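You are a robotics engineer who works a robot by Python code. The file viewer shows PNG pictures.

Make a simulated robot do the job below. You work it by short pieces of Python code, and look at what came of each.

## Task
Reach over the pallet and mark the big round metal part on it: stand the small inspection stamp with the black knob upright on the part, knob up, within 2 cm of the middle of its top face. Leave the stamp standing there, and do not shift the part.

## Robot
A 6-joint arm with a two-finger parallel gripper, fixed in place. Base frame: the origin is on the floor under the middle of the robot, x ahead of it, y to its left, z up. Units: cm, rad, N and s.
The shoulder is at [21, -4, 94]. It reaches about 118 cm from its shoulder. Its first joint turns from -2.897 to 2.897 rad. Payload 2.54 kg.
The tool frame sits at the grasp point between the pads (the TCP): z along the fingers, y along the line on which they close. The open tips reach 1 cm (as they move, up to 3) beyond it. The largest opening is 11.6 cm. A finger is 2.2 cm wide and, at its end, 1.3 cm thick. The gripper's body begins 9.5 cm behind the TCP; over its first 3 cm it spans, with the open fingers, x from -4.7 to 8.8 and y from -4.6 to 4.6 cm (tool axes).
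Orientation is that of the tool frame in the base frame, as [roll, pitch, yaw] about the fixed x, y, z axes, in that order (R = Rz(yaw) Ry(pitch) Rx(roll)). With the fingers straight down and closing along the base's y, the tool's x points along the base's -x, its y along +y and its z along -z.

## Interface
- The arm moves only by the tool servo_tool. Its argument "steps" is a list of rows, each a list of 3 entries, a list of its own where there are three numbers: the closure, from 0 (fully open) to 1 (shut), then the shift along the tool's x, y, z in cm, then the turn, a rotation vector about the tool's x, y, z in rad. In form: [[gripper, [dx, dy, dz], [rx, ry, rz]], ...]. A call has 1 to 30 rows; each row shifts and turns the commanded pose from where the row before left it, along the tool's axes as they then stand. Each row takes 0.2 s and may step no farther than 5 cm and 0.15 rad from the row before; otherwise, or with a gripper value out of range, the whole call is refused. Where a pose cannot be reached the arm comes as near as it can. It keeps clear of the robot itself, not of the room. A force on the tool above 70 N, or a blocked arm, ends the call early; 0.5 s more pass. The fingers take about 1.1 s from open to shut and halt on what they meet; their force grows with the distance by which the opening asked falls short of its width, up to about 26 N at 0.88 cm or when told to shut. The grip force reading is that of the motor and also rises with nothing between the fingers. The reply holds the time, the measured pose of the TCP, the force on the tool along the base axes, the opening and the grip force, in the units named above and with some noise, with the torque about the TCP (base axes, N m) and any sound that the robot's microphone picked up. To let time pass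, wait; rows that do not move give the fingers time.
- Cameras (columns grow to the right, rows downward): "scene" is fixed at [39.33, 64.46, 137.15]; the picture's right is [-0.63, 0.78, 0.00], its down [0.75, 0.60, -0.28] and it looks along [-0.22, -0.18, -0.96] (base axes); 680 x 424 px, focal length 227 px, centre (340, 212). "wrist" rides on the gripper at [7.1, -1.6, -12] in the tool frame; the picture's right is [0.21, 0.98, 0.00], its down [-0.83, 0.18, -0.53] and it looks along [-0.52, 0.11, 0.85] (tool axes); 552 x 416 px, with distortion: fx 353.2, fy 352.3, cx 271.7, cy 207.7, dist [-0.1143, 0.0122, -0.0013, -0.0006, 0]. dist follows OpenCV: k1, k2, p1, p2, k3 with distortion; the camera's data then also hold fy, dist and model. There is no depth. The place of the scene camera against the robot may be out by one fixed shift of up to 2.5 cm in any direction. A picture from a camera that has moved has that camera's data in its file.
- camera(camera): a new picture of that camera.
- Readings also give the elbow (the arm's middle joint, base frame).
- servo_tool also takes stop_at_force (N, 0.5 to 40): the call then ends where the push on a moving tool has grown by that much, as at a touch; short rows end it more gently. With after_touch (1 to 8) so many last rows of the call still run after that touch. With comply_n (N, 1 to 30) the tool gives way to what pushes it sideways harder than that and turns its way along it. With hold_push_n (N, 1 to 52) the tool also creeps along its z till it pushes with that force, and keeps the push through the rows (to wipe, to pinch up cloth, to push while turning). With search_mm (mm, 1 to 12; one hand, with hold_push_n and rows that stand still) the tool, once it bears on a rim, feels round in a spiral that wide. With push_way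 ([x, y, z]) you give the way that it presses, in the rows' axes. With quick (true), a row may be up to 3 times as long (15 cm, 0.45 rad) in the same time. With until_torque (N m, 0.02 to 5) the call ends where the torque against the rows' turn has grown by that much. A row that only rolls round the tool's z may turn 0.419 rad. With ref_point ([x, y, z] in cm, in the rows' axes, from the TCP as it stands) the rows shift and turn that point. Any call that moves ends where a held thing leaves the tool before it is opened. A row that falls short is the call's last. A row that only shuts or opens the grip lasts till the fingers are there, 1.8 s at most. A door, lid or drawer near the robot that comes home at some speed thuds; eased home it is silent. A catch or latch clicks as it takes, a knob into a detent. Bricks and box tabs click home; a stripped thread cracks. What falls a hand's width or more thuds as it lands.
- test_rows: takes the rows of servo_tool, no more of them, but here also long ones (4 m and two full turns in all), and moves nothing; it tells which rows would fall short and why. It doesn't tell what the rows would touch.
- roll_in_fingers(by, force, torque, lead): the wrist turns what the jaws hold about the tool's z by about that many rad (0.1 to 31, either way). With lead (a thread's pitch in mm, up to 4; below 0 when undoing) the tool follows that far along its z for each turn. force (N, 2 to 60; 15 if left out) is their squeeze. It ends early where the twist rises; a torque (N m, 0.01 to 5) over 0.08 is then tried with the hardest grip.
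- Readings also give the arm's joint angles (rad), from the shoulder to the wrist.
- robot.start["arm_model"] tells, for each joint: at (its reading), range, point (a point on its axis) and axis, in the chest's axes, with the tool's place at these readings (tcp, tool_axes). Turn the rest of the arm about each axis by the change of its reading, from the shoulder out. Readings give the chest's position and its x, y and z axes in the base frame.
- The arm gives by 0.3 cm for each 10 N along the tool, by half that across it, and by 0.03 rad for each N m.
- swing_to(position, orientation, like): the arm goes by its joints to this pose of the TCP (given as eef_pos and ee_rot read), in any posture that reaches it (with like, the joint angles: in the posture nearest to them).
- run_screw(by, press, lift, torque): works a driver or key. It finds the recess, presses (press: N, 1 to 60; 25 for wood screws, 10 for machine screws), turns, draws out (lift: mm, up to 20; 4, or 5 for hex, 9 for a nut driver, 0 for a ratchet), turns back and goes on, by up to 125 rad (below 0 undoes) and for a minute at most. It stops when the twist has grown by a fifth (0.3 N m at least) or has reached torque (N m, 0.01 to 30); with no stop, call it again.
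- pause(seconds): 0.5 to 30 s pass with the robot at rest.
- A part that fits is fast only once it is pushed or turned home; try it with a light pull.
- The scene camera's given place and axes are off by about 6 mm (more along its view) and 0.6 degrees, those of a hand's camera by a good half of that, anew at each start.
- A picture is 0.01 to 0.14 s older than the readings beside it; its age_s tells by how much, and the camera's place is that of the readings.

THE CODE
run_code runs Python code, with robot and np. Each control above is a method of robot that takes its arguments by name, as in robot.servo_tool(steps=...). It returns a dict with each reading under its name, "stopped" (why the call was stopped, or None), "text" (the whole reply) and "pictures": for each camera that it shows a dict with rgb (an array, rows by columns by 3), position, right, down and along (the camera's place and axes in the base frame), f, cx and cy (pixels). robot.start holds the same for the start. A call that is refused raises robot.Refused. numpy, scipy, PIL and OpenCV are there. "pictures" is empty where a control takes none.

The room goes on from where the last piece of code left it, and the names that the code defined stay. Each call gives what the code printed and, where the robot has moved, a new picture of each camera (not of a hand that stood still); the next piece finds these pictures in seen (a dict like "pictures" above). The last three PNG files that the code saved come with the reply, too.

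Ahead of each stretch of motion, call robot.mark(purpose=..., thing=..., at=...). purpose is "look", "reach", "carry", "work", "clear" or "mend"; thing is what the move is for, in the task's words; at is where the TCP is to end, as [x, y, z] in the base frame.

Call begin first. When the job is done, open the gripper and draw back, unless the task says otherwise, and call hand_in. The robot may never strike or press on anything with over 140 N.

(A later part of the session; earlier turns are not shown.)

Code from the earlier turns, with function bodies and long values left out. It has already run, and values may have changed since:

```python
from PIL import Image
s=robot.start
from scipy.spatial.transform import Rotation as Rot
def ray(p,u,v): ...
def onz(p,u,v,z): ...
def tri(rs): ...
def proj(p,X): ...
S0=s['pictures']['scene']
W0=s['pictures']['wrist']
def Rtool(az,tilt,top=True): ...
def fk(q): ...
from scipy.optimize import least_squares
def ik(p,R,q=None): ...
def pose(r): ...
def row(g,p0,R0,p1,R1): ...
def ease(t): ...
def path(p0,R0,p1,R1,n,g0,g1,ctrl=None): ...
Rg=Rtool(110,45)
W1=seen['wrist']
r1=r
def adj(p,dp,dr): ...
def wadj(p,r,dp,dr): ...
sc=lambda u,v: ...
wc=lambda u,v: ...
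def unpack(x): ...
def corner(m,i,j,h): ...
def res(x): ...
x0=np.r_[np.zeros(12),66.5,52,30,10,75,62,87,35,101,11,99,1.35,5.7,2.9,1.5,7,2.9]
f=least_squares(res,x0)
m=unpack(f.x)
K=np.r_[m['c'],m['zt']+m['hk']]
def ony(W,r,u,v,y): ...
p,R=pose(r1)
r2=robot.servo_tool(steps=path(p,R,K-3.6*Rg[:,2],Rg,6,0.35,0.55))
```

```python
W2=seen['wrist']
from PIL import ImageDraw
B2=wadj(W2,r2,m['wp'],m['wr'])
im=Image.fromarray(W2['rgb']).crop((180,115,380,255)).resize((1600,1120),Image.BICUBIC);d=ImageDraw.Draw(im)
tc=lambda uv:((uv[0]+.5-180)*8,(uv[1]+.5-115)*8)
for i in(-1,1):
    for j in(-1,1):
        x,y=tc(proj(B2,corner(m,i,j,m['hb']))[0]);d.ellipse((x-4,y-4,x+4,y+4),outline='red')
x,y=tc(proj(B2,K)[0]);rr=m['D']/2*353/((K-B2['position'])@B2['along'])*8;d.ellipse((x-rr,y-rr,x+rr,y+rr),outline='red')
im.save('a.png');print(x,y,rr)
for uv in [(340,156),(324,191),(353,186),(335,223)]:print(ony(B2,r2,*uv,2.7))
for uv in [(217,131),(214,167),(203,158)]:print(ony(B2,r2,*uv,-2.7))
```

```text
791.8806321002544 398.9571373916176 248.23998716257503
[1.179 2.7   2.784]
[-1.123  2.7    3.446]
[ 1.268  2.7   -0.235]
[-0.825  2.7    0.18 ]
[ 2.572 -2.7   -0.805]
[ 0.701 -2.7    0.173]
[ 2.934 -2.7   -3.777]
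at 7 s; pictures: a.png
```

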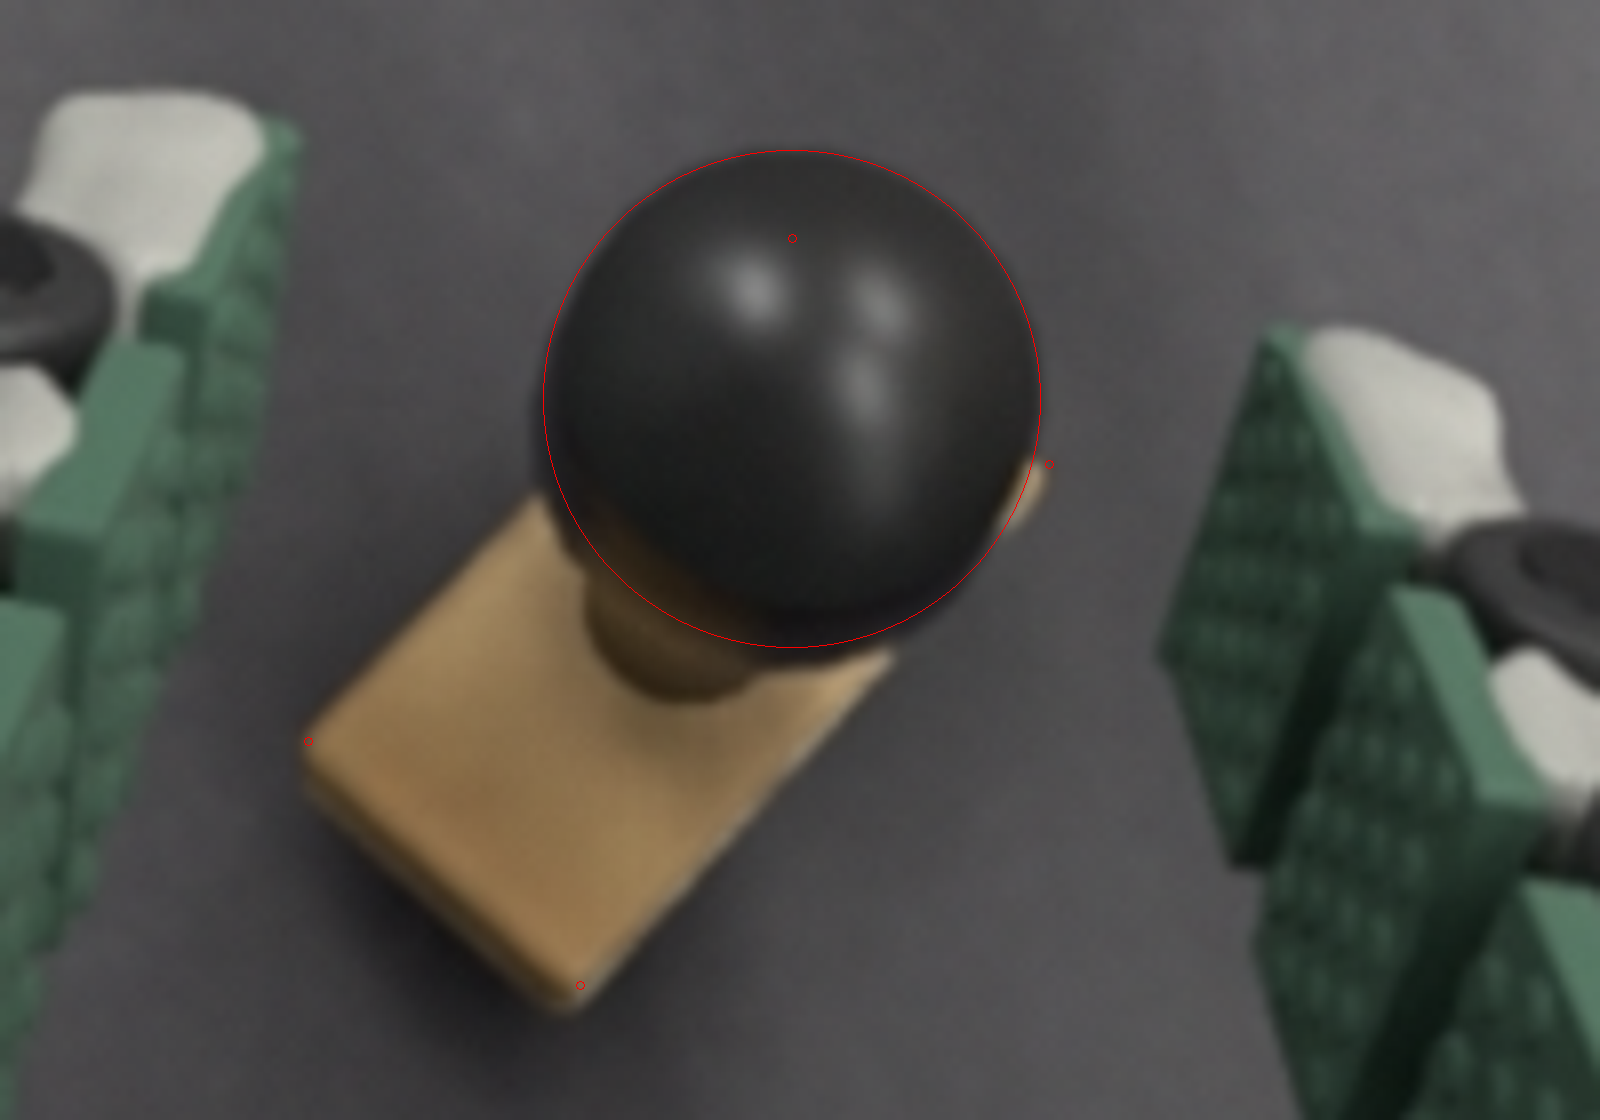

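```python
p,R=pose(r2)
G=K-1.3*Rg[:,2]-0.05*Rg[:,0]
rows=path(p,R,G,Rg,3,0.55,0.6)+[[1.0,[0,0,0],[0,0,0]]]
r3=robot.servo_tool(steps=rows);print(r3['text'])
```

```text
time_s: 8.7
eef_pos: [12.45, 97.81, 74.02]
ee_rot: [-3.13, -0.789, 1.914]
wrist_force: [0.4, -0.1, 0.1]
ft_torque: [0.0, -0.04, -0.01]
finger_gap: 2.9
finger_force: 26.0
joint angles: [-1.599, 1.175, 0.0, 2.089, 0.318, 0.833, 2.698]
elbow: [19.57, 37.17, 111.02]
joints allow a turn about the tool's z of: [0.175, -5.585]
chest position: [21.04, 0.2, 93.91]
chest axes: [[1.0, 0.0, -0.0004], [0.0, 1.0, -0.0025], [0.0004, 0.0025, 1.0]]
at 9 s; pictures: scene, wrist
```

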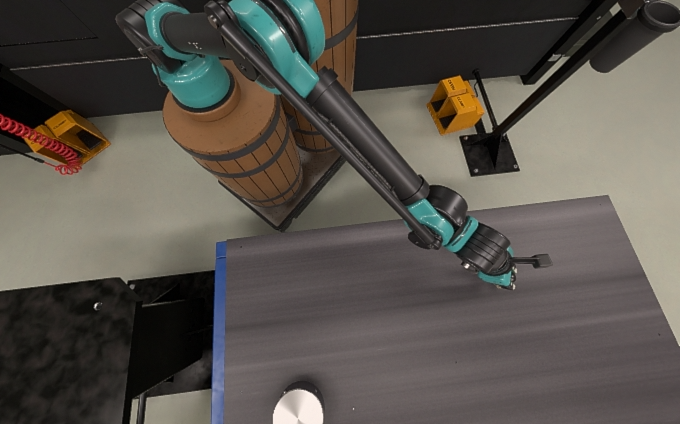

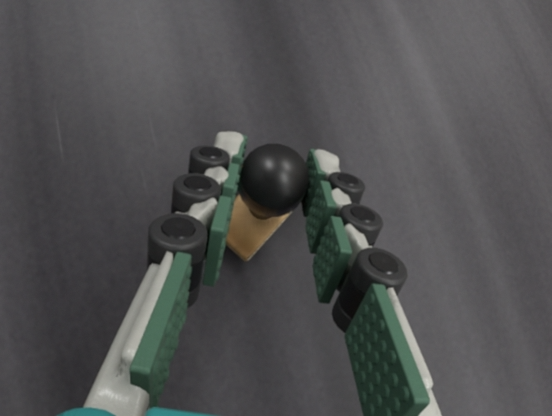

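```python
W3=seen['wrist']
Sa=adj(S0,m['sp'],m['sr']);A0=wadj(W0,s,m['wp'],m['wr'])
cc=lambda u,v:(260+u/12,364+v/12)
top=[(155,650),(762,650),(465,297),(240,425),(680,405),(330,335),(600,335),(170,555),(745,520)]
bot=[(505,200),(400,228),(620,225),(700,290),(330,285),(750,380)]
def rp(x):
    c=x[:2];Rr=x[2];h=x[3]
    o=[np.linalg.norm(onz(Sa,*cc(*q),m['zt']+h)[:2]-c)-Rr for q in top]+[np.linalg.norm(onz(Sa,*cc(*q),m['zt'])[:2]-c)-Rr for q in bot]
    return np.r_[o,onz(Sa,*cc(455,652),m['zt']+h)[:2]-c]
fp=least_squares(rp,[70,77,5,4]);print(fp.x,fp.fun)
for q in [(540,228),(300,300),(780,300),(700,255)]:
    X=onz(A0,290+q[0]/12-.5,376+q[1]/12-.5,m['zt']);print(X,np.linalg.norm(X[:2]-fp.x[:2]))
C=np.r_[fp.x[:2],m['zt']+fp.x[3]]
p3,R3=pose(r3)
foot=R3.T@(np.r_[K[:2],m['zt']]-p3);print('foot in tool',foot)
Rp=Rot.from_euler('z',-34,degrees=True).as_matrix()@R3
place=C-Rp@foot;print(place,ik(place,Rp))
hover=place+np.array([0,0,4.5])
rows=path(p3,R3,hover,Rp,26,1,1,ctrl=(p3+np.array([0,0,15]),hover+np.array([-16,10,5])))
print(max(np.linalg.norm(r[1]) for r in rows),robot.test_rows(steps=rows)['text'])
Image.fromarray(W3['rgb']).crop((180,115,380,275)).resize((1200,960),Image.BICUBIC).save('a.png')
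```

```text
[70.345 76.122  5.856  4.494] [ 0.006  0.003  0.014 -0.016 -0.05   0.085 -0.049  0.062  0.037 -0.003
 -0.04   0.049  0.056 -0.158  0.003  0.01  -0.08 ]
[64.309 74.579 66.797] 6.229388336621105
[67.747 70.895 66.797] 5.836699603275922
[66.122 80.105 66.797] 5.8047371627342805
[64.743 77.948 66.797] 5.892065455734161
foot in tool [-4.315  0.068  5.905]
[70.061 75.007 78.514] (array([-0.945,  0.914,  0.   ,  1.484,  0.457,  0.662,  2.499]), np.float64(9.170479494560093e-28))
4.680243650456181 every row is in reach
at 9 s; pictures: scene, wrist, a.png
```

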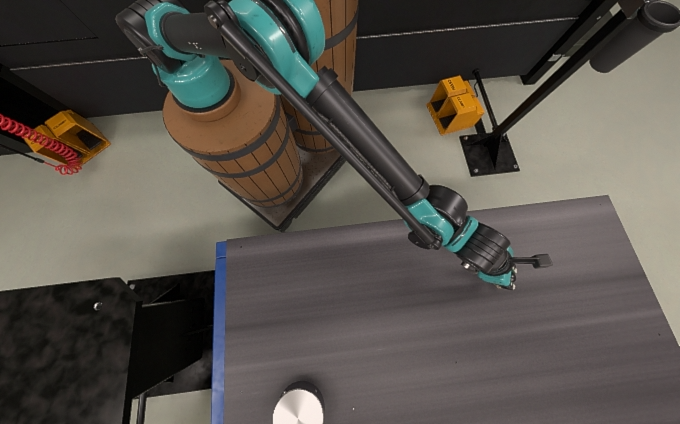

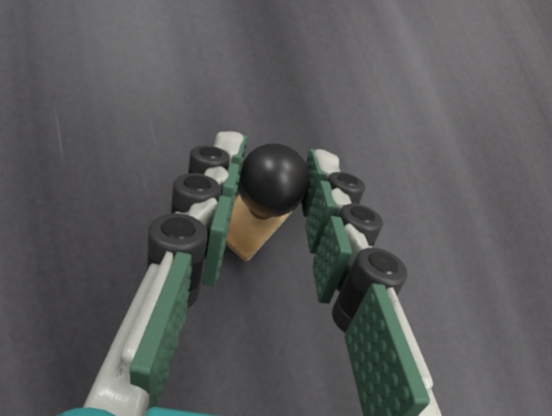

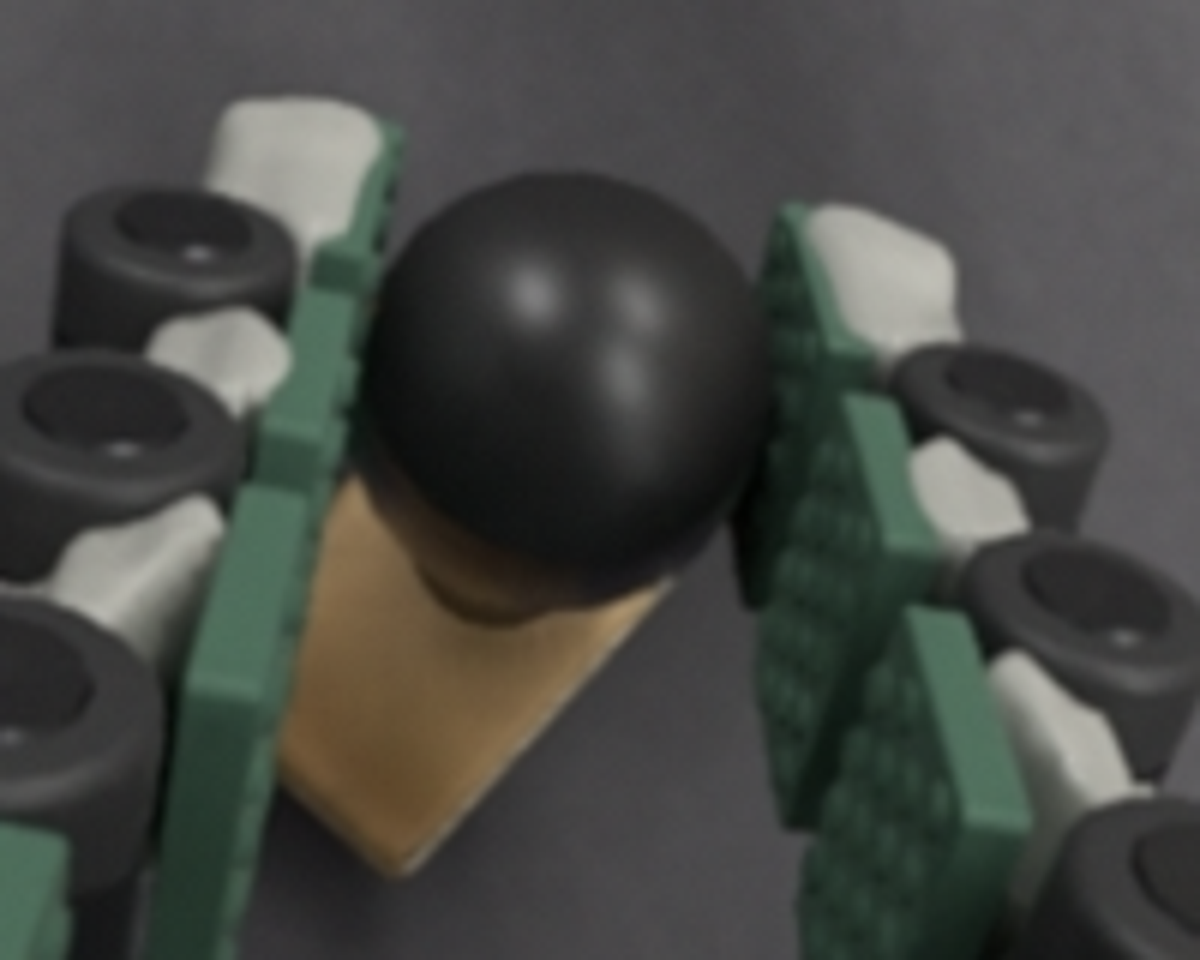

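```python
hover=place+np.array([0,0,3.5])
rows=path(p3,R3,hover,Rp,27,1,1,ctrl=(p3+np.array([0,0,15]),hover+np.array([-16,8,5])))
robot.mark(purpose='carry',thing='inspection stamp',at=place.tolist())
r4=robot.servo_tool(steps=rows);print(r4['text'])
```

```text
time_s: 11.4
eef_pos: [26.62, 92.6, 84.46]
ee_rot: [-3.129, -0.789, 1.696]
wrist_force: [-0.1, -0.4, 0.2]
ft_torque: [-0.04, -0.03, -0.01]
finger_gap: 0.0
finger_force: 21.3
joint angles: [-1.47, 0.909, 0.0, 2.082, 0.236, 0.808, 2.815]
elbow: [24.67, 30.84, 121.24]
joints allow a turn about the tool's z of: [0.175, -5.76]
chest position: [21.04, 0.18, 93.91]
chest axes: [[1.0, 0.0002, -0.0005], [-0.0002, 1.0, -0.0023], [0.0005, 0.0023, 1.0]]
stopped in row 12: the held thing left the tool; the commanded pose is now the measured one
at 11 s; pictures: scene, wrist
```

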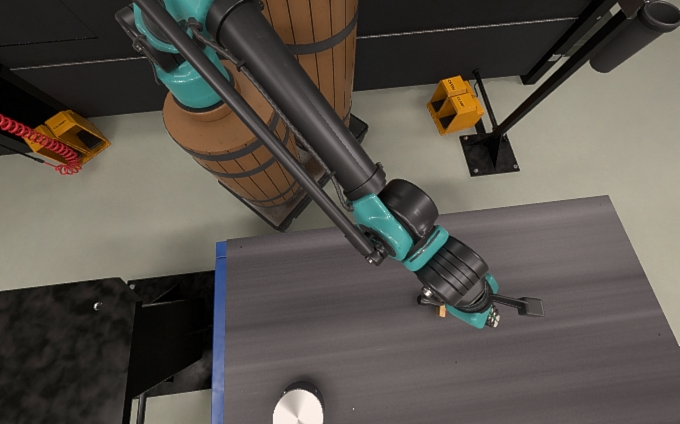

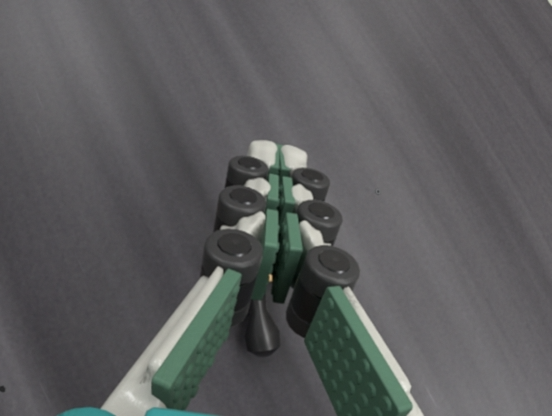

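```python
a=robot.camera(camera='wrist');b=robot.camera(camera='scene')
W4=a['pictures']['wrist'];S4=b['pictures']['scene'];print(a['text'])
Image.fromarray(W4['rgb']).crop((215,250,315,370)).resize((1000,1200),Image.BICUBIC).save('a.png')
Image.fromarray(S4['rgb']).crop((400,275,470,335)).resize((1120,960),Image.BICUBIC).save('b.png')
g=(np.clip(S0['rgb']/255.,0,1)**0.6*255).astype('uint8')
Image.fromarray(g).crop((478,260,522,295)).resize((1100,875),Image.LANCZOS).save('c.png')
```

```text
taken
at 11 s; pictures: a.png, b.png, c.png
```

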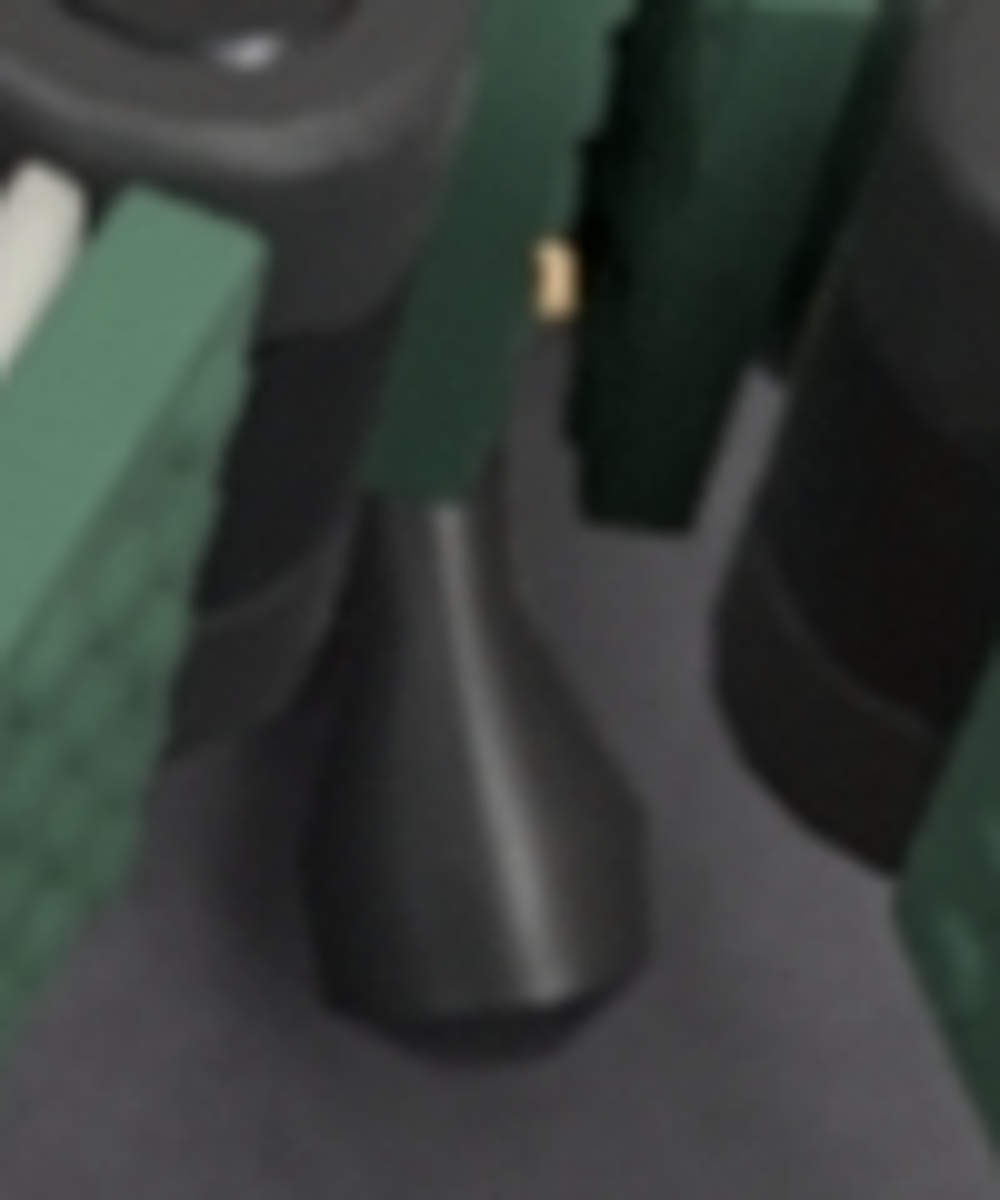

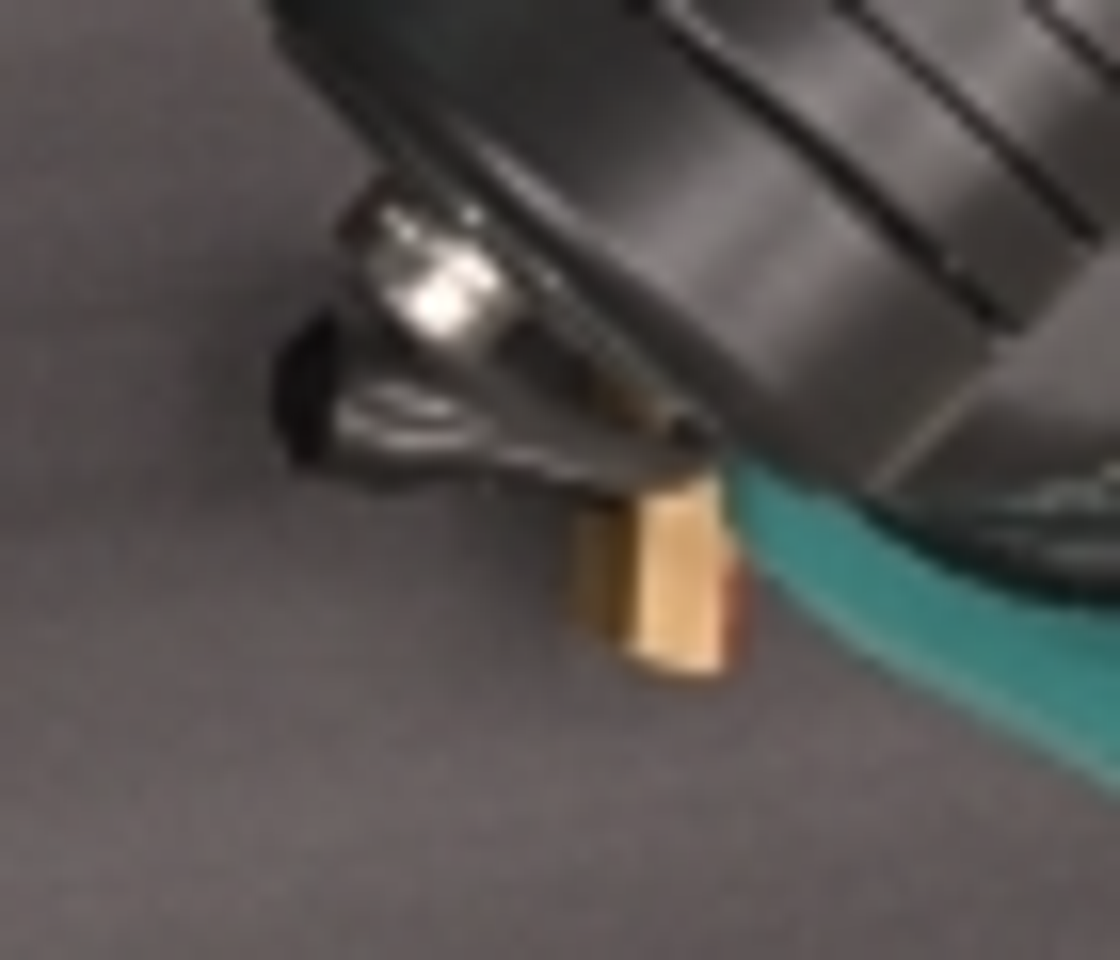

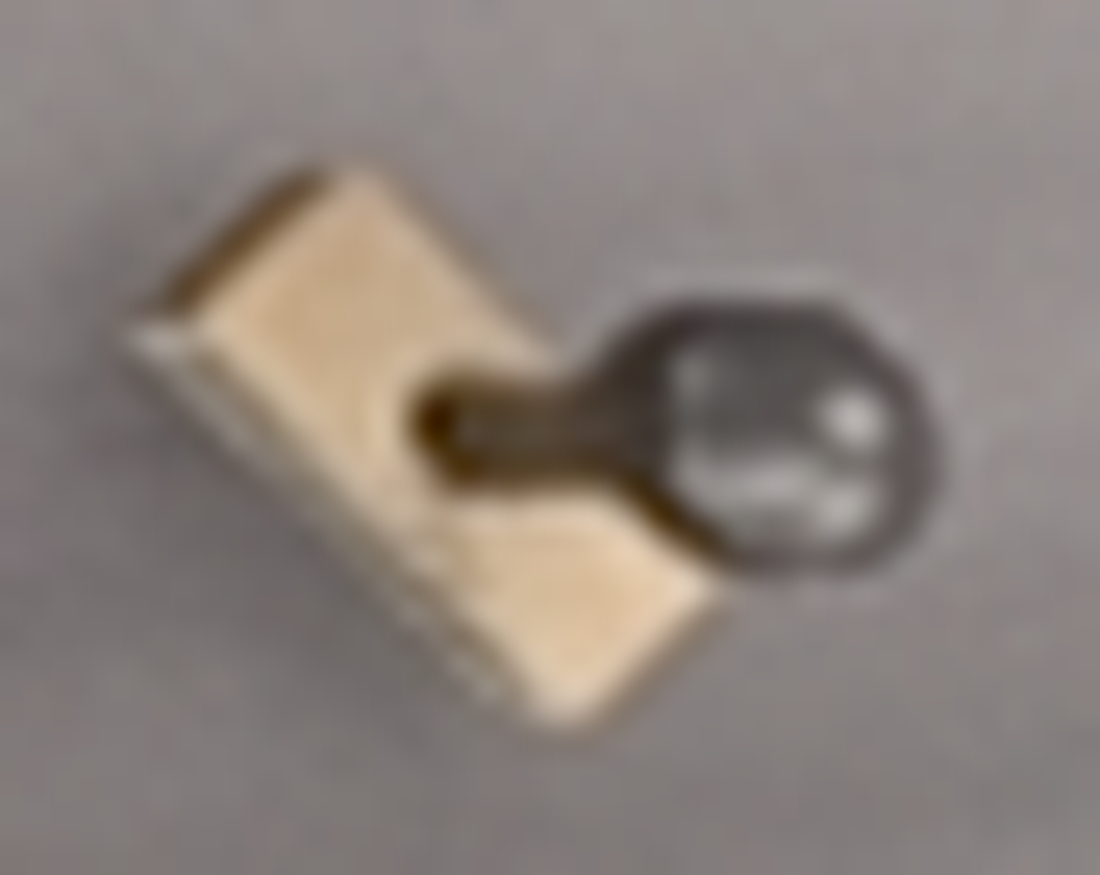

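```python
B4=wadj(W4,r4,m['wp'],m['wr'])
s4=lambda u,v:(400+u/16,275+v/16)
w4=lambda u,v:(215+u/10-.5,250+v/10-.5)
zt=m['zt']
print('knob top',tri([ray(Sa,*s4(272,385)),ray(B4,*w4(490,1068))]))
for nm,q in dict(top=(490,1068),wide=(476,850),neck=(432,520)).items():print(nm,onz(B4,*w4(*q),zt+1.45))
print('wood edge',onz(B4,*w4(555,320),zt+2.75))
for q in [(627,655),(722,675),(640,495),(745,570)]:print(q,onz(Sa,*s4(*q),zt+2.75))
print(onz(Sa,*s4(572,620),zt))
print('speck',proj(B4,np.r_[m['pts'][3],zt]),tri([ray(wadj(W1,r1,m['wp'],m['wr']),517,283.5),ray(B4,378.5,191.5)]))
print(proj(B4,np.r_[m['pts'][1],zt]))
Image.fromarray(W4['rgb']).resize((1656,1248),Image.BICUBIC).save('a.png')
```

```text
knob top (array([30.765, 84.21 , 68.245]), [np.float64(0.1959217564066697), np.float64(0.19592175640669468)])
top [30.6   84.104 68.247]
wide [29.987 85.74  68.247]
neck [28.865 88.188 68.247]
wood edge [29.207 89.995 69.547]
(627, 655) [30.952 90.867 69.547]
(722, 675) [30.228 92.265 69.547]
(640, 495) [28.693 89.729 69.547]
(745, 570) [28.596 91.722 69.547]
[30.69  90.948 66.797]
speck [[379.616 190.854]] (array([ 37.227, 101.309,  67.067]), [np.float64(0.052447795601875014), np.float64(0.05244779560188141)])
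[[  4.036 388.281]]
at 11 s; pictures: a.png
```

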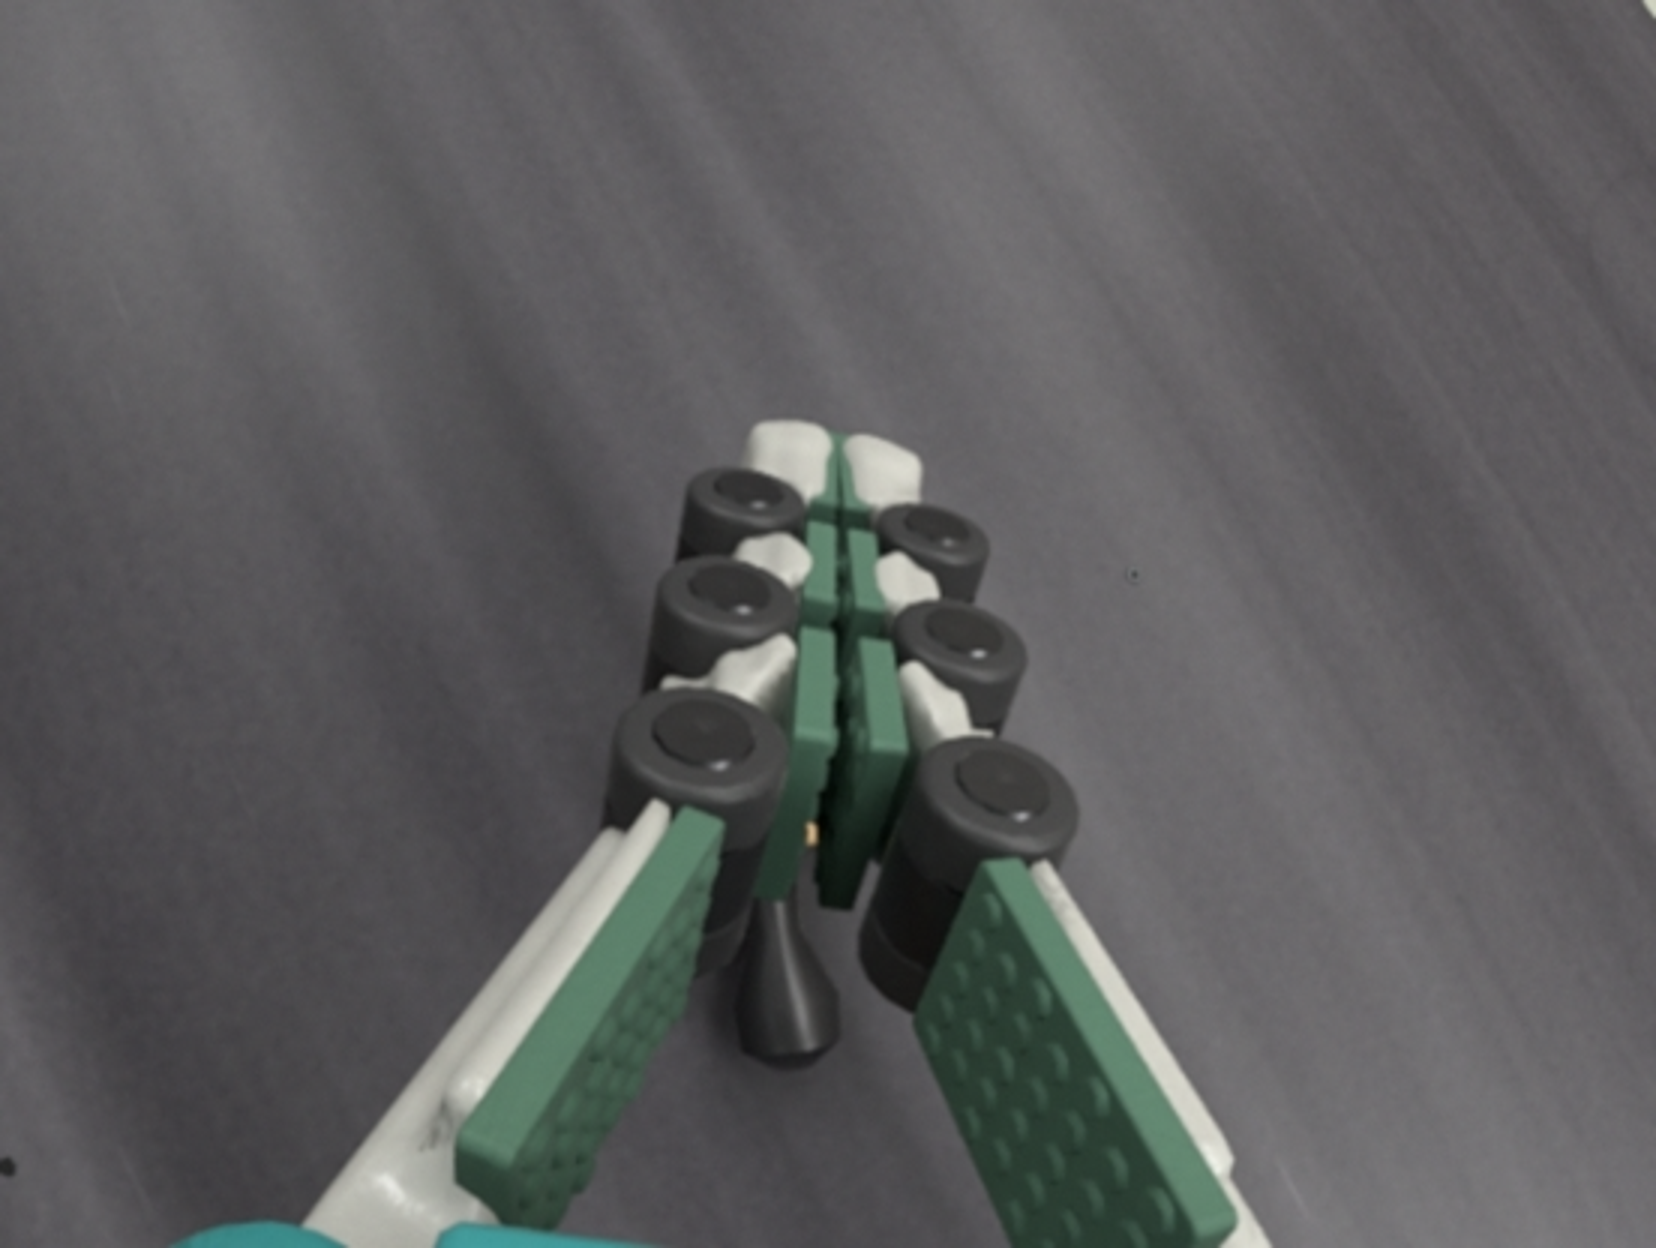

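```python
az=115;h=np.array([np.cos(np.radians(az)),np.sin(np.radians(az)),0]);up=np.array([0,0,1.])
Rg2=Rtool(az,40)
F=np.array([27.6,91.2,66.9])
G2=F-1.2*h+1.0*up-2.9*Rg2[:,2]
p4,R4=pose(r4)
rows=path(p4,R4,G2+5.5*up-1.0*h,Rg2,8,0.27,0.27)
print(G2,robot.test_rows(steps=rows)['text'])
robot.mark(purpose='mend',thing='inspection stamp',at=G2.tolist())
r5=robot.servo_tool(steps=rows);print(r5['text'])
```

```text
[28.895 88.423 70.122] every row is in reach
time_s: 13.3
eef_pos: [29.32, 87.47, 75.7]
ee_rot: [3.133, -0.7, 2.008]
wrist_force: [0.3, -0.1, -0.2]
ft_torque: [0.0, 0.02, 0.0]
finger_gap: 8.47
finger_force: 0.1
joint angles: [-1.381, 0.981, 0.0, 2.227, 0.452, 1.016, 2.384]
elbow: [27.93, 32.18, 118.61]
joints allow a turn about the tool's z of: [0.524, -5.411]
chest position: [21.05, 0.17, 93.91]
chest axes: [[1.0, 0.0, -0.0006], [0.0, 1.0, -0.0022], [0.0006, 0.0022, 1.0]]
at 13 s; pictures: scene, wrist
```

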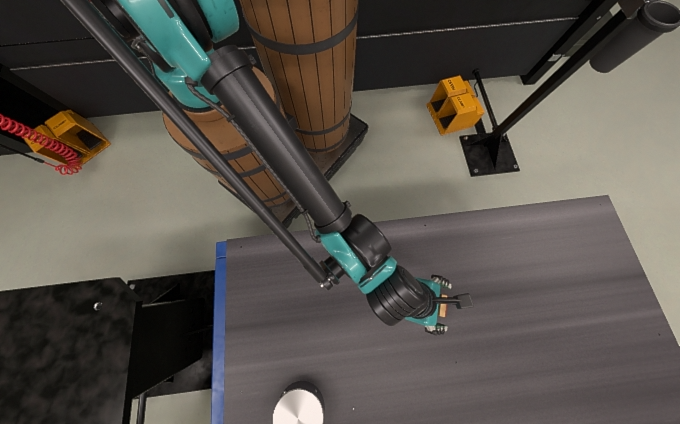

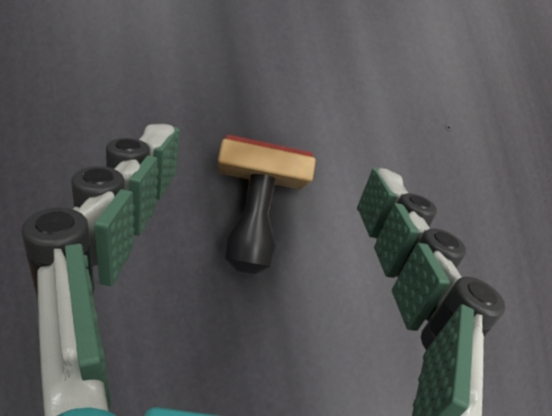

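```python
W5=seen['wrist'];S5=seen['scene']
def avg(cam,n=6):
    ps=[robot.camera(camera=cam)['pictures'][cam] for _ in range(n)]
    q=dict(ps[0]);q['rgb']=np.mean([p['rgb'] for p in ps],0).astype('uint8')
    for k in('position','right','down','along'):q[k]=np.mean([p[k] for p in ps],0)
    print(np.std([p['position'] for p in ps],0),q['position'])
    return q
W5=avg('wrist');S5=avg('scene')
Image.fromarray(W5['rgb']).crop((205,120,330,285)).resize((1000,1320),Image.BICUBIC).save('a.png')
Image.fromarray(W5['rgb']).crop((120,105,470,260)).resize((1750,775),Image.BICUBIC).save('b.png')
Image.fromarray(S5['rgb']).crop((410,265,485,345)).resize((1050,1120),Image.BICUBIC).save('c.png')
for W,r in((W0,s),(W1,r1),(W2,r2),(W3,r3),(W4,r4),(W5,r5)):
    p,R=pose(r);print(R.T@(W['position']-p),R.T@W['along'],R.T@W['right'])
```

```text
[0. 0. 0.] [28.85 84.62 89.51]
[0. 0. 0.] [ 39.33  64.46 137.15]
[  6.871  -1.471 -11.942] [-0.521  0.118  0.845] [ 0.217  0.976 -0.002]
[  7.174  -1.522 -12.193] [-0.52   0.113  0.846] [0.214 0.977 0.001]
[  7.102  -1.574 -12.195] [-0.523  0.114  0.845] [0.215 0.977 0.001]
[  7.097  -1.448 -11.983] [-0.522  0.116  0.845] [ 0.214  0.977 -0.002]
[  7.037  -1.577 -12.083] [-0.522  0.116  0.845] [ 0.215  0.976 -0.001]
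[  7.074  -1.528 -12.111] [-0.521  0.114  0.846] [0.216 0.976 0.001]
at 13 s; pictures: a.png, b.png, c.png
```

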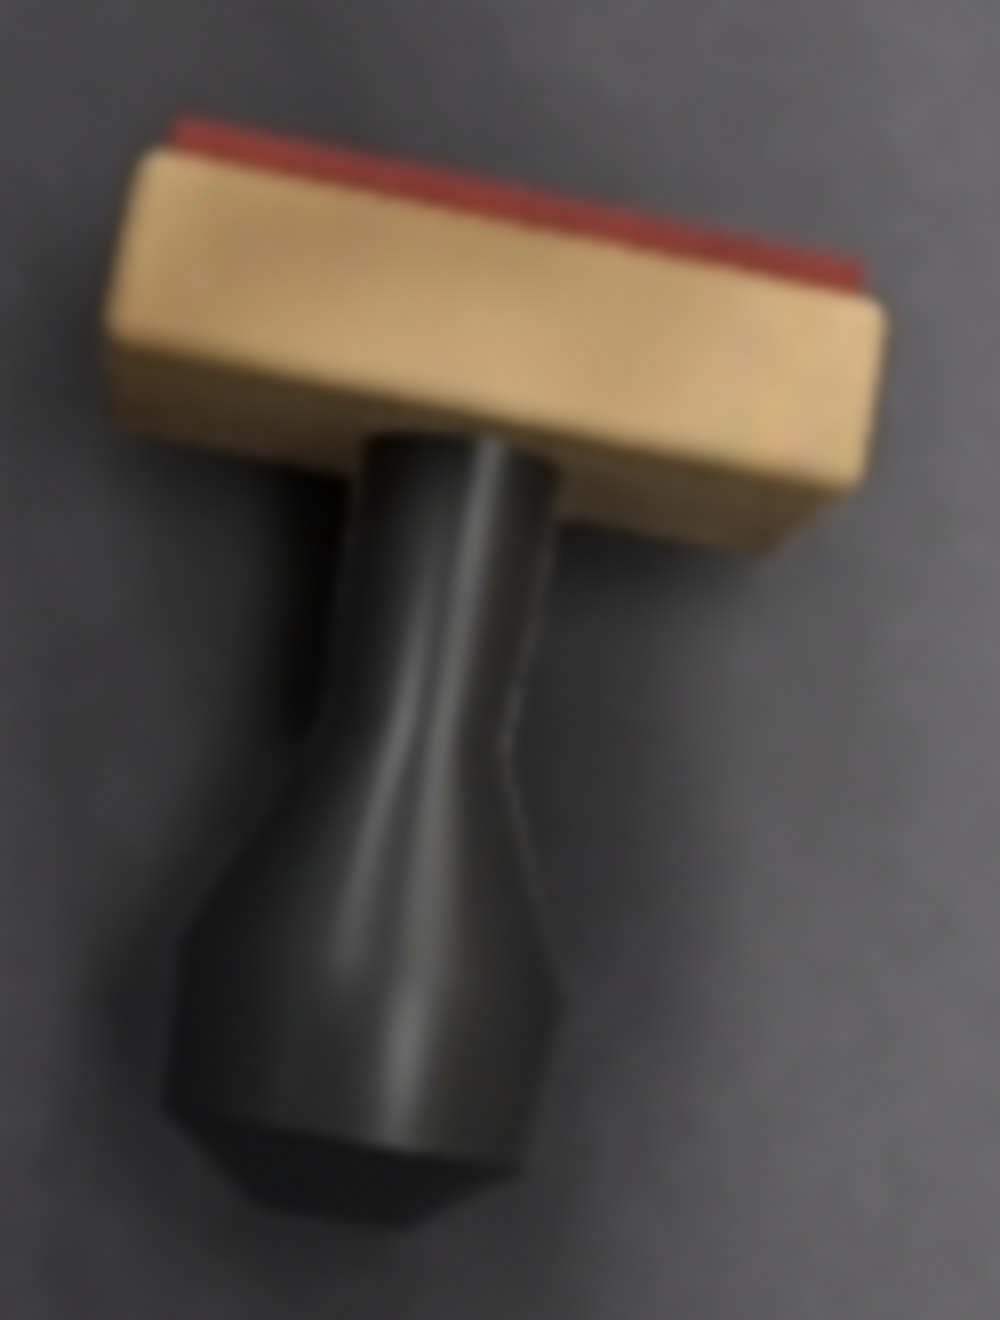

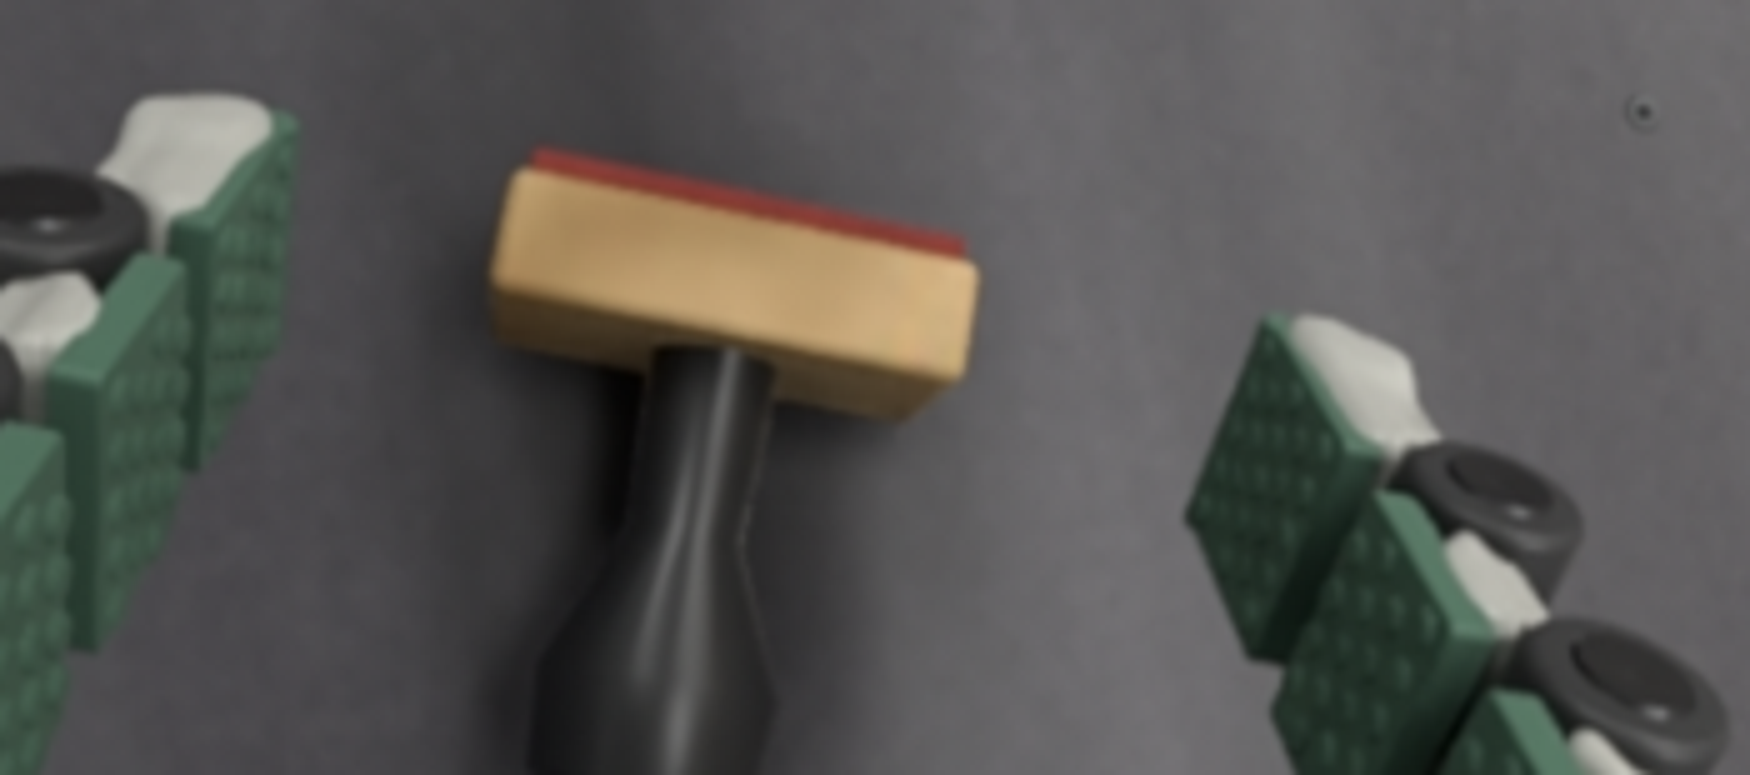

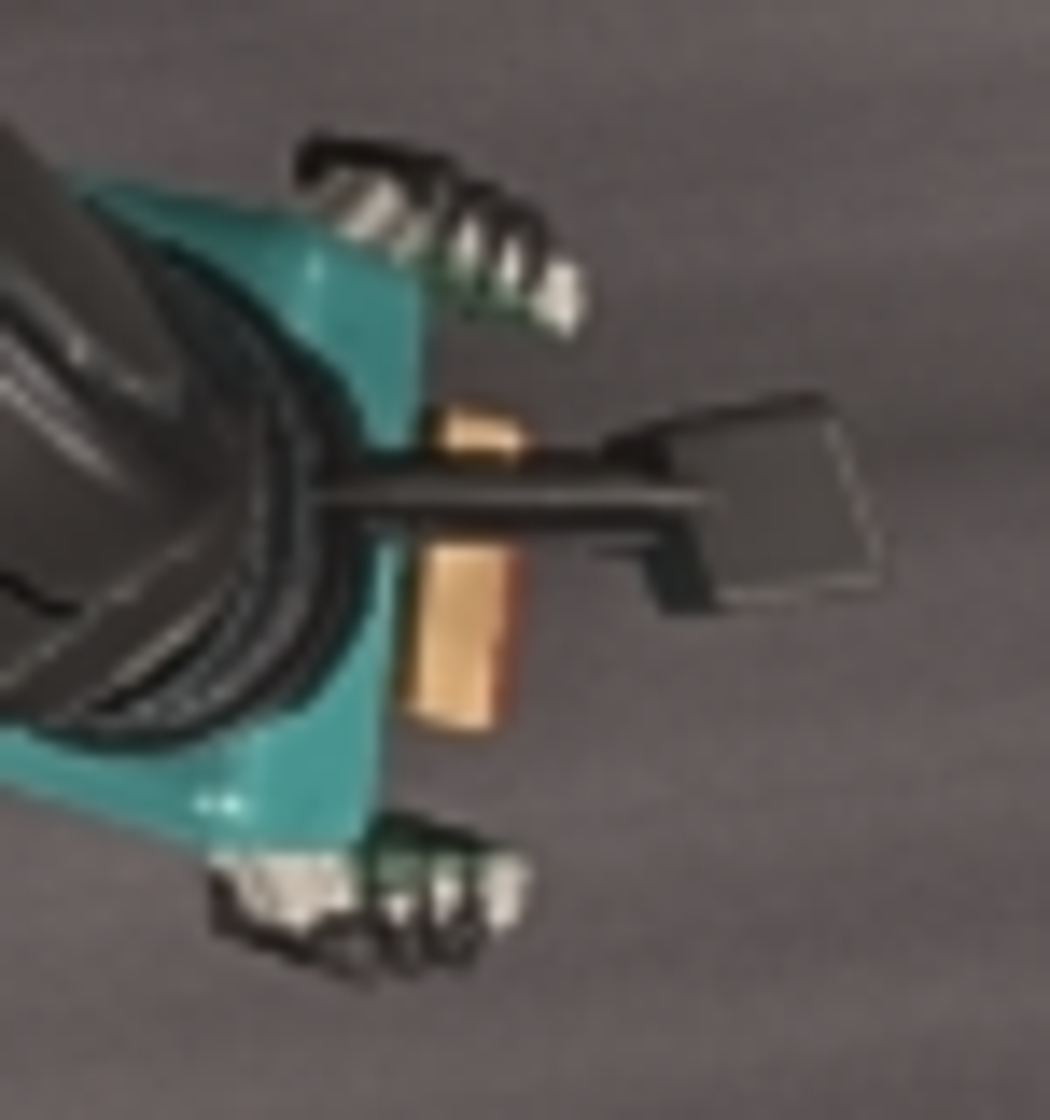

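```python
names=[('sp',3),('sr',3),('wp',3),('wr',3),('zt',1),('pts',8),('c',2),('a',1),('L',1),('Wd',1),('hb',1),('F',2),('az',1),('pit',1),('hr',1),('H',1),('zt0',1),('zt2',1),('zt4',1),('zt5',1),('e',1),('w',1),('n',15)]
def unp(x):
    o={};i=0
    for k,n in names:o[k]=x[i] if n==1 else x[i:i+n];i+=n
    o['pts']=o['pts'].reshape(4,2);o['n']=o['n'].reshape(5,3);return o
def lying(M):
    d=np.array([np.cos(M['az'])*np.cos(M['pit']),np.sin(M['az'])*np.cos(M['pit']),-np.sin(M['pit'])]);l=np.array([np.sin(M['az']),-np.cos(M['az']),0]);b=np.cross(l,d)
    return lambda a,y,bb:np.r_[M['F'],M['zt']]-a*d+y*l+bb*b
TW=dict(W5);TW['position']=np.array([7.1,-1.57,-12.03]);TW['along']=np.array([-.5218,.1155,.8452]);TW['right']=np.array([.215,.9766,-.0007]);TW['down']=np.cross(TW['along'],TW['right'])
w2=lambda u,v:(180+u/8-.5,115+v/8-.5);w5=lambda u,v:(205+u/8-.5,120+v/8-.5);w5b=lambda u,v:(120+u/5-.5,105+v/5-.5);s5=lambda u,v:(410+u/14,265+v/14);t3=lambda u,v:(u/3-.5,v/3-.5)
def res2(x):
    M=unp(x);S=adj(S0,M['sp'],M['sr'])
    A,B1,B2,B4,B5=[adj(wadj(W,r,M['wp'],M['wr']),M['n'][i],np.zeros(3)) for i,(W,r) in enumerate(((W0,s),(W1,r1),(W2,r2),(W4,r4),(W5,r5)))]
    T=adj(TW,M['wp'],M['wr'])
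    o=[M['sp']/1.5,M['sr']/0.008,M['wp']/0.25,M['wr']/0.005,M['n'].ravel()/.07,[(M['pit']-.01)/.02,(M['zt0']-1)/.3,(M['zt4']-2.9)/.3,M['e']/.15,(M['w']-1.1)/.05]]
    P=[np.r_[p,M['zt']] for p in M['pts']]
    def ob(C,X,uv,sg):o.append((proj(C,X)[0]-uv)/sg)
    ob(S,P[0],(226.8,239.6),.7);ob(A,P[0],(135,333),1.5)
    ob(S,P[1],(425.2,225.2),.5);ob(A,P[1],(454,197.6),1);ob(B4,P[1],t3(6,1166),1)
    ob(S,P[2],(353.6,408.8),.5);ob(A,P[2],(386.3,395),1)
    ob(S,P[3],(456.2,362.2),.5);ob(B1,P[3],t3(1552,851),.7);ob(B4,P[3],t3(1134,575),.7);ob(B5,P[3],w5b(1643,111),.7)
    hb=M['hb']
    ob(S,corner(M,-1,1,hb),sc(250,375),.5);ob(B1,corner(M,-1,1,hb),wc(372,940),1);ob(B2,corner(M,-1,1,hb),w2(575,995),1)
    ob(S,corner(M,-1,-1,hb),sc(355,262),.5);ob(B1,corner(M,-1,-1,hb),wc(110,714),1);ob(B2,corner(M,-1,-1,hb),w2(298,748),1)
    ob(S,corner(M,1,1,hb),sc(490,628),.5);ob(B1,corner(M,1,1,hb),wc(828,450),1);ob(B2,corner(M,1,1,hb),w2(1050,472),1)
    Q=lying(M);L=M['L']/2;Wd=M['Wd']
    ob(B5,Q(hb,-L,Wd),w5(102,332),.7);ob(B5,Q(hb,L,Wd),w5(862,485),.7)
    ob(B5,Q(M['hr'],-L,Wd),w5(143,147),.7);ob(B5,Q(M['hr'],L,Wd),w5(888,302),.7)
    ob(B5,Q(hb,-L,0),w5(108,425),1);ob(B5,Q(hb,L,0),w5(765,560),1)
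    ob(B5,Q(0,0,Wd-.15),w5(521,188),1)
    ob(B5,Q(M['H'],0,Wd/2),w5(335,1220),1);ob(B4,Q(M['H'],0,Wd/2),w4(488,1060),1);ob(S,Q(M['H'],0,Wd/2),s4(280,385),.7)
    ob(S,Q(hb,L,Wd),s5(412,715),.5);ob(S,Q(M['hr'],L,Wd),s5(492,732),.5);ob(S,Q(hb,-L,Wd),s5(445,403),.5);ob(S,Q(M['hr'],-L,Wd),s5(522,420),.5)
    w=M['w'];e=M['e']
    for g,z,obs in ((11.6,M['zt0'],[t3(1250,568),t3(1188,690),t3(392,396),t3(392,548)]),(5.41,M['zt2'],[w2(1268,322),w2(1158,660),w2(303,122),None]),(8.47,M['zt5'],[w5b(1265,315),w5b(1186,520),w5b(300,117),w5b(283,345)])):
        for (sx,sy),uv in zip(((1,1),(-1,1),(1,-1),(-1,-1)),obs):
            if uv is not None:ob(T,[sx*w,sy*(g/2+e),z],uv,1.2 if (sx,sy)!=(-1,-1) else 3)
    ob(T,[w,0,M['zt4']],t3(839,433),1)
    p5,R5=pose(r5)
    ob(S,p5+R5@np.array([w,4.9,M['zt5']]),s5(527,880),1);ob(S,p5+R5@np.array([w,-4.9,M['zt5']]),s5(585,312),1)
    return np.concatenate(o)
x0=np.r_[m['sp'],m['sr'],m['wp'],m['wr'],m['zt'],m['pts'].ravel(),m['c'],m['a'],5.6,2.75,1.7,27.6,91.2,2.0,0,.3,7.8,1,2.8,2.8,2.4,0,1.1,np.zeros(15)]
f2=least_squares(res2,x0);M=unp(f2.x);E=unp(np.sqrt(np.diag(np.linalg.inv(f2.jac.T@f2.jac))))
print(f2.cost,len(f2.fun),np.abs(f2.fun).max())
for k in M:print(k,np.round(M[k],3).tolist(),np.round(E[k],3).tolist() if k not in('n','pts') else '')
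print(f2.fun)
```

```text
12.992686593887107 128 1.534011918519382
sp [0.527, -0.635, -2.301] [0.43, 0.414, 0.315]
sr [0.007, 0.001, -0.006] [0.006, 0.006, 0.004]
wp [-0.32, 0.059, 0.218] [0.088, 0.051, 0.161]
wr [0.004, -0.001, 0.003] [0.003, 0.003, 0.002]
zt 66.644 0.212
pts [[52.117, 30.707], [11.231, 75.116], [62.207, 86.416], [37.379, 101.434]] 
c [12.236, 98.769] [0.074, 0.133]
a 1.358 0.01
L 5.569 0.047
Wd 2.751 0.061
hb 1.733 0.066
F [27.602, 91.231] [0.069, 0.13]
az 2.002 0.006
pit 0.019 0.014
hr 0.308 0.067
H 7.615 0.096
zt0 0.928 0.152
zt2 2.855 0.186
zt4 2.728 0.181
zt5 2.289 0.172
e 0.053 0.05
w 1.107 0.022
n [[-0.002, -0.003, 0.007], [-0.005, -0.032, -0.032], [0.001, -0.001, 0.007], [0.031, 0.044, 0.018], [-0.018, -0.022, -0.002]] 
[ 0.351 -0.423 -1.534  0.82   0.174 -0.743 -1.279  0.236  0.871  0.851
 -0.201  0.5   -0.03  -0.036  0.1   -0.068 -0.462 -0.454  0.009 -0.019
  0.1    0.439  0.631  0.262 -0.252 -0.31  -0.024  0.45  -0.241 -0.573
  0.356  0.142  0.407 -0.097 -0.453  0.843  0.016  0.391  0.198 -0.16
 -0.102  0.192 -0.005  0.078 -0.082 -0.339  0.242  0.206 -0.466  0.054
  0.075 -0.417  0.031  0.422  0.156 -0.693  0.286  0.558  0.107  0.337
 -0.313  0.784 -0.247 -0.643 -0.18  -0.096  0.939 -0.3    0.064  0.515
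  0.088 -0.258  0.161  0.236 -0.382 -0.059 -0.298 -0.178 -0.121 -0.225
 -0.309  0.06   1.291 -0.381  0.366  0.318 -0.683 -0.095  0.708 -0.268
 -0.227 -0.417  0.109 -0.769 -0.688 -0.473  0.252  0.542 -0.371  0.73
 -0.733  0.045 -0.473  0.895  0.683  0.329  0.08  -0.21   0.498  0.237
  0.23  -0.636 -0.23   0.187  0.579 -0.211 -0.032 -0.22  -0.276 -0.299
 -0.308  0.069 -0.083 -0.219 -0.41   0.487 -0.437 -0.576]
at 13 s; pictures: none, as the robot has not moved
```

```python
Q=lying(M);az=np.degrees(M['az']);Rg2=Rtool(az,40)
h=np.array([np.cos(M['az']),np.sin(M['az']),0])
tipc=Q(0.3+1.1*np.cos(np.radians(41)),0,0.3+1.1*np.sin(np.radians(41)))
G2=tipc-2.85*Rg2[:,2];print(G2)
p5,R5=pose(r5)
robot.mark(purpose='mend',thing='inspection stamp',at=G2.tolist())
r6=robot.servo_tool(steps=path(p5,R5,G2,Rg2,6,0.27,0.38),stop_at_force=5);print(r6['text'])
W6=avg('wrist',4)
Image.fromarray(W6['rgb']).crop((140,100,420,300)).resize((1680,1200),Image.BICUBIC).save('a.png')
```

```text
[28.832 88.558 69.871]
time_s: 16.2
eef_pos: [28.93, 88.66, 69.74]
ee_rot: [-3.134, -0.694, 2.0]
wrist_force: [0.0, -0.1, 0.4]
ft_torque: [0.0, 0.02, -0.03]
finger_gap: 7.24
finger_force: 0.0
joint angles: [-1.388, 1.091, 0.0, 2.279, 0.452, 1.021, 2.4]
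elbow: [28.16, 34.7, 114.4]
joints allow a turn about the tool's z of: [0.524, -5.411]
chest position: [21.05, 0.18, 93.91]
chest axes: [[1.0, 0.0, -0.0006], [0.0, 1.0, -0.0023], [0.0006, 0.0023, 1.0]]
[0. 0. 0.] [28.54 85.97 83.48]
at 16 s; pictures: scene, wrist, a.png
```

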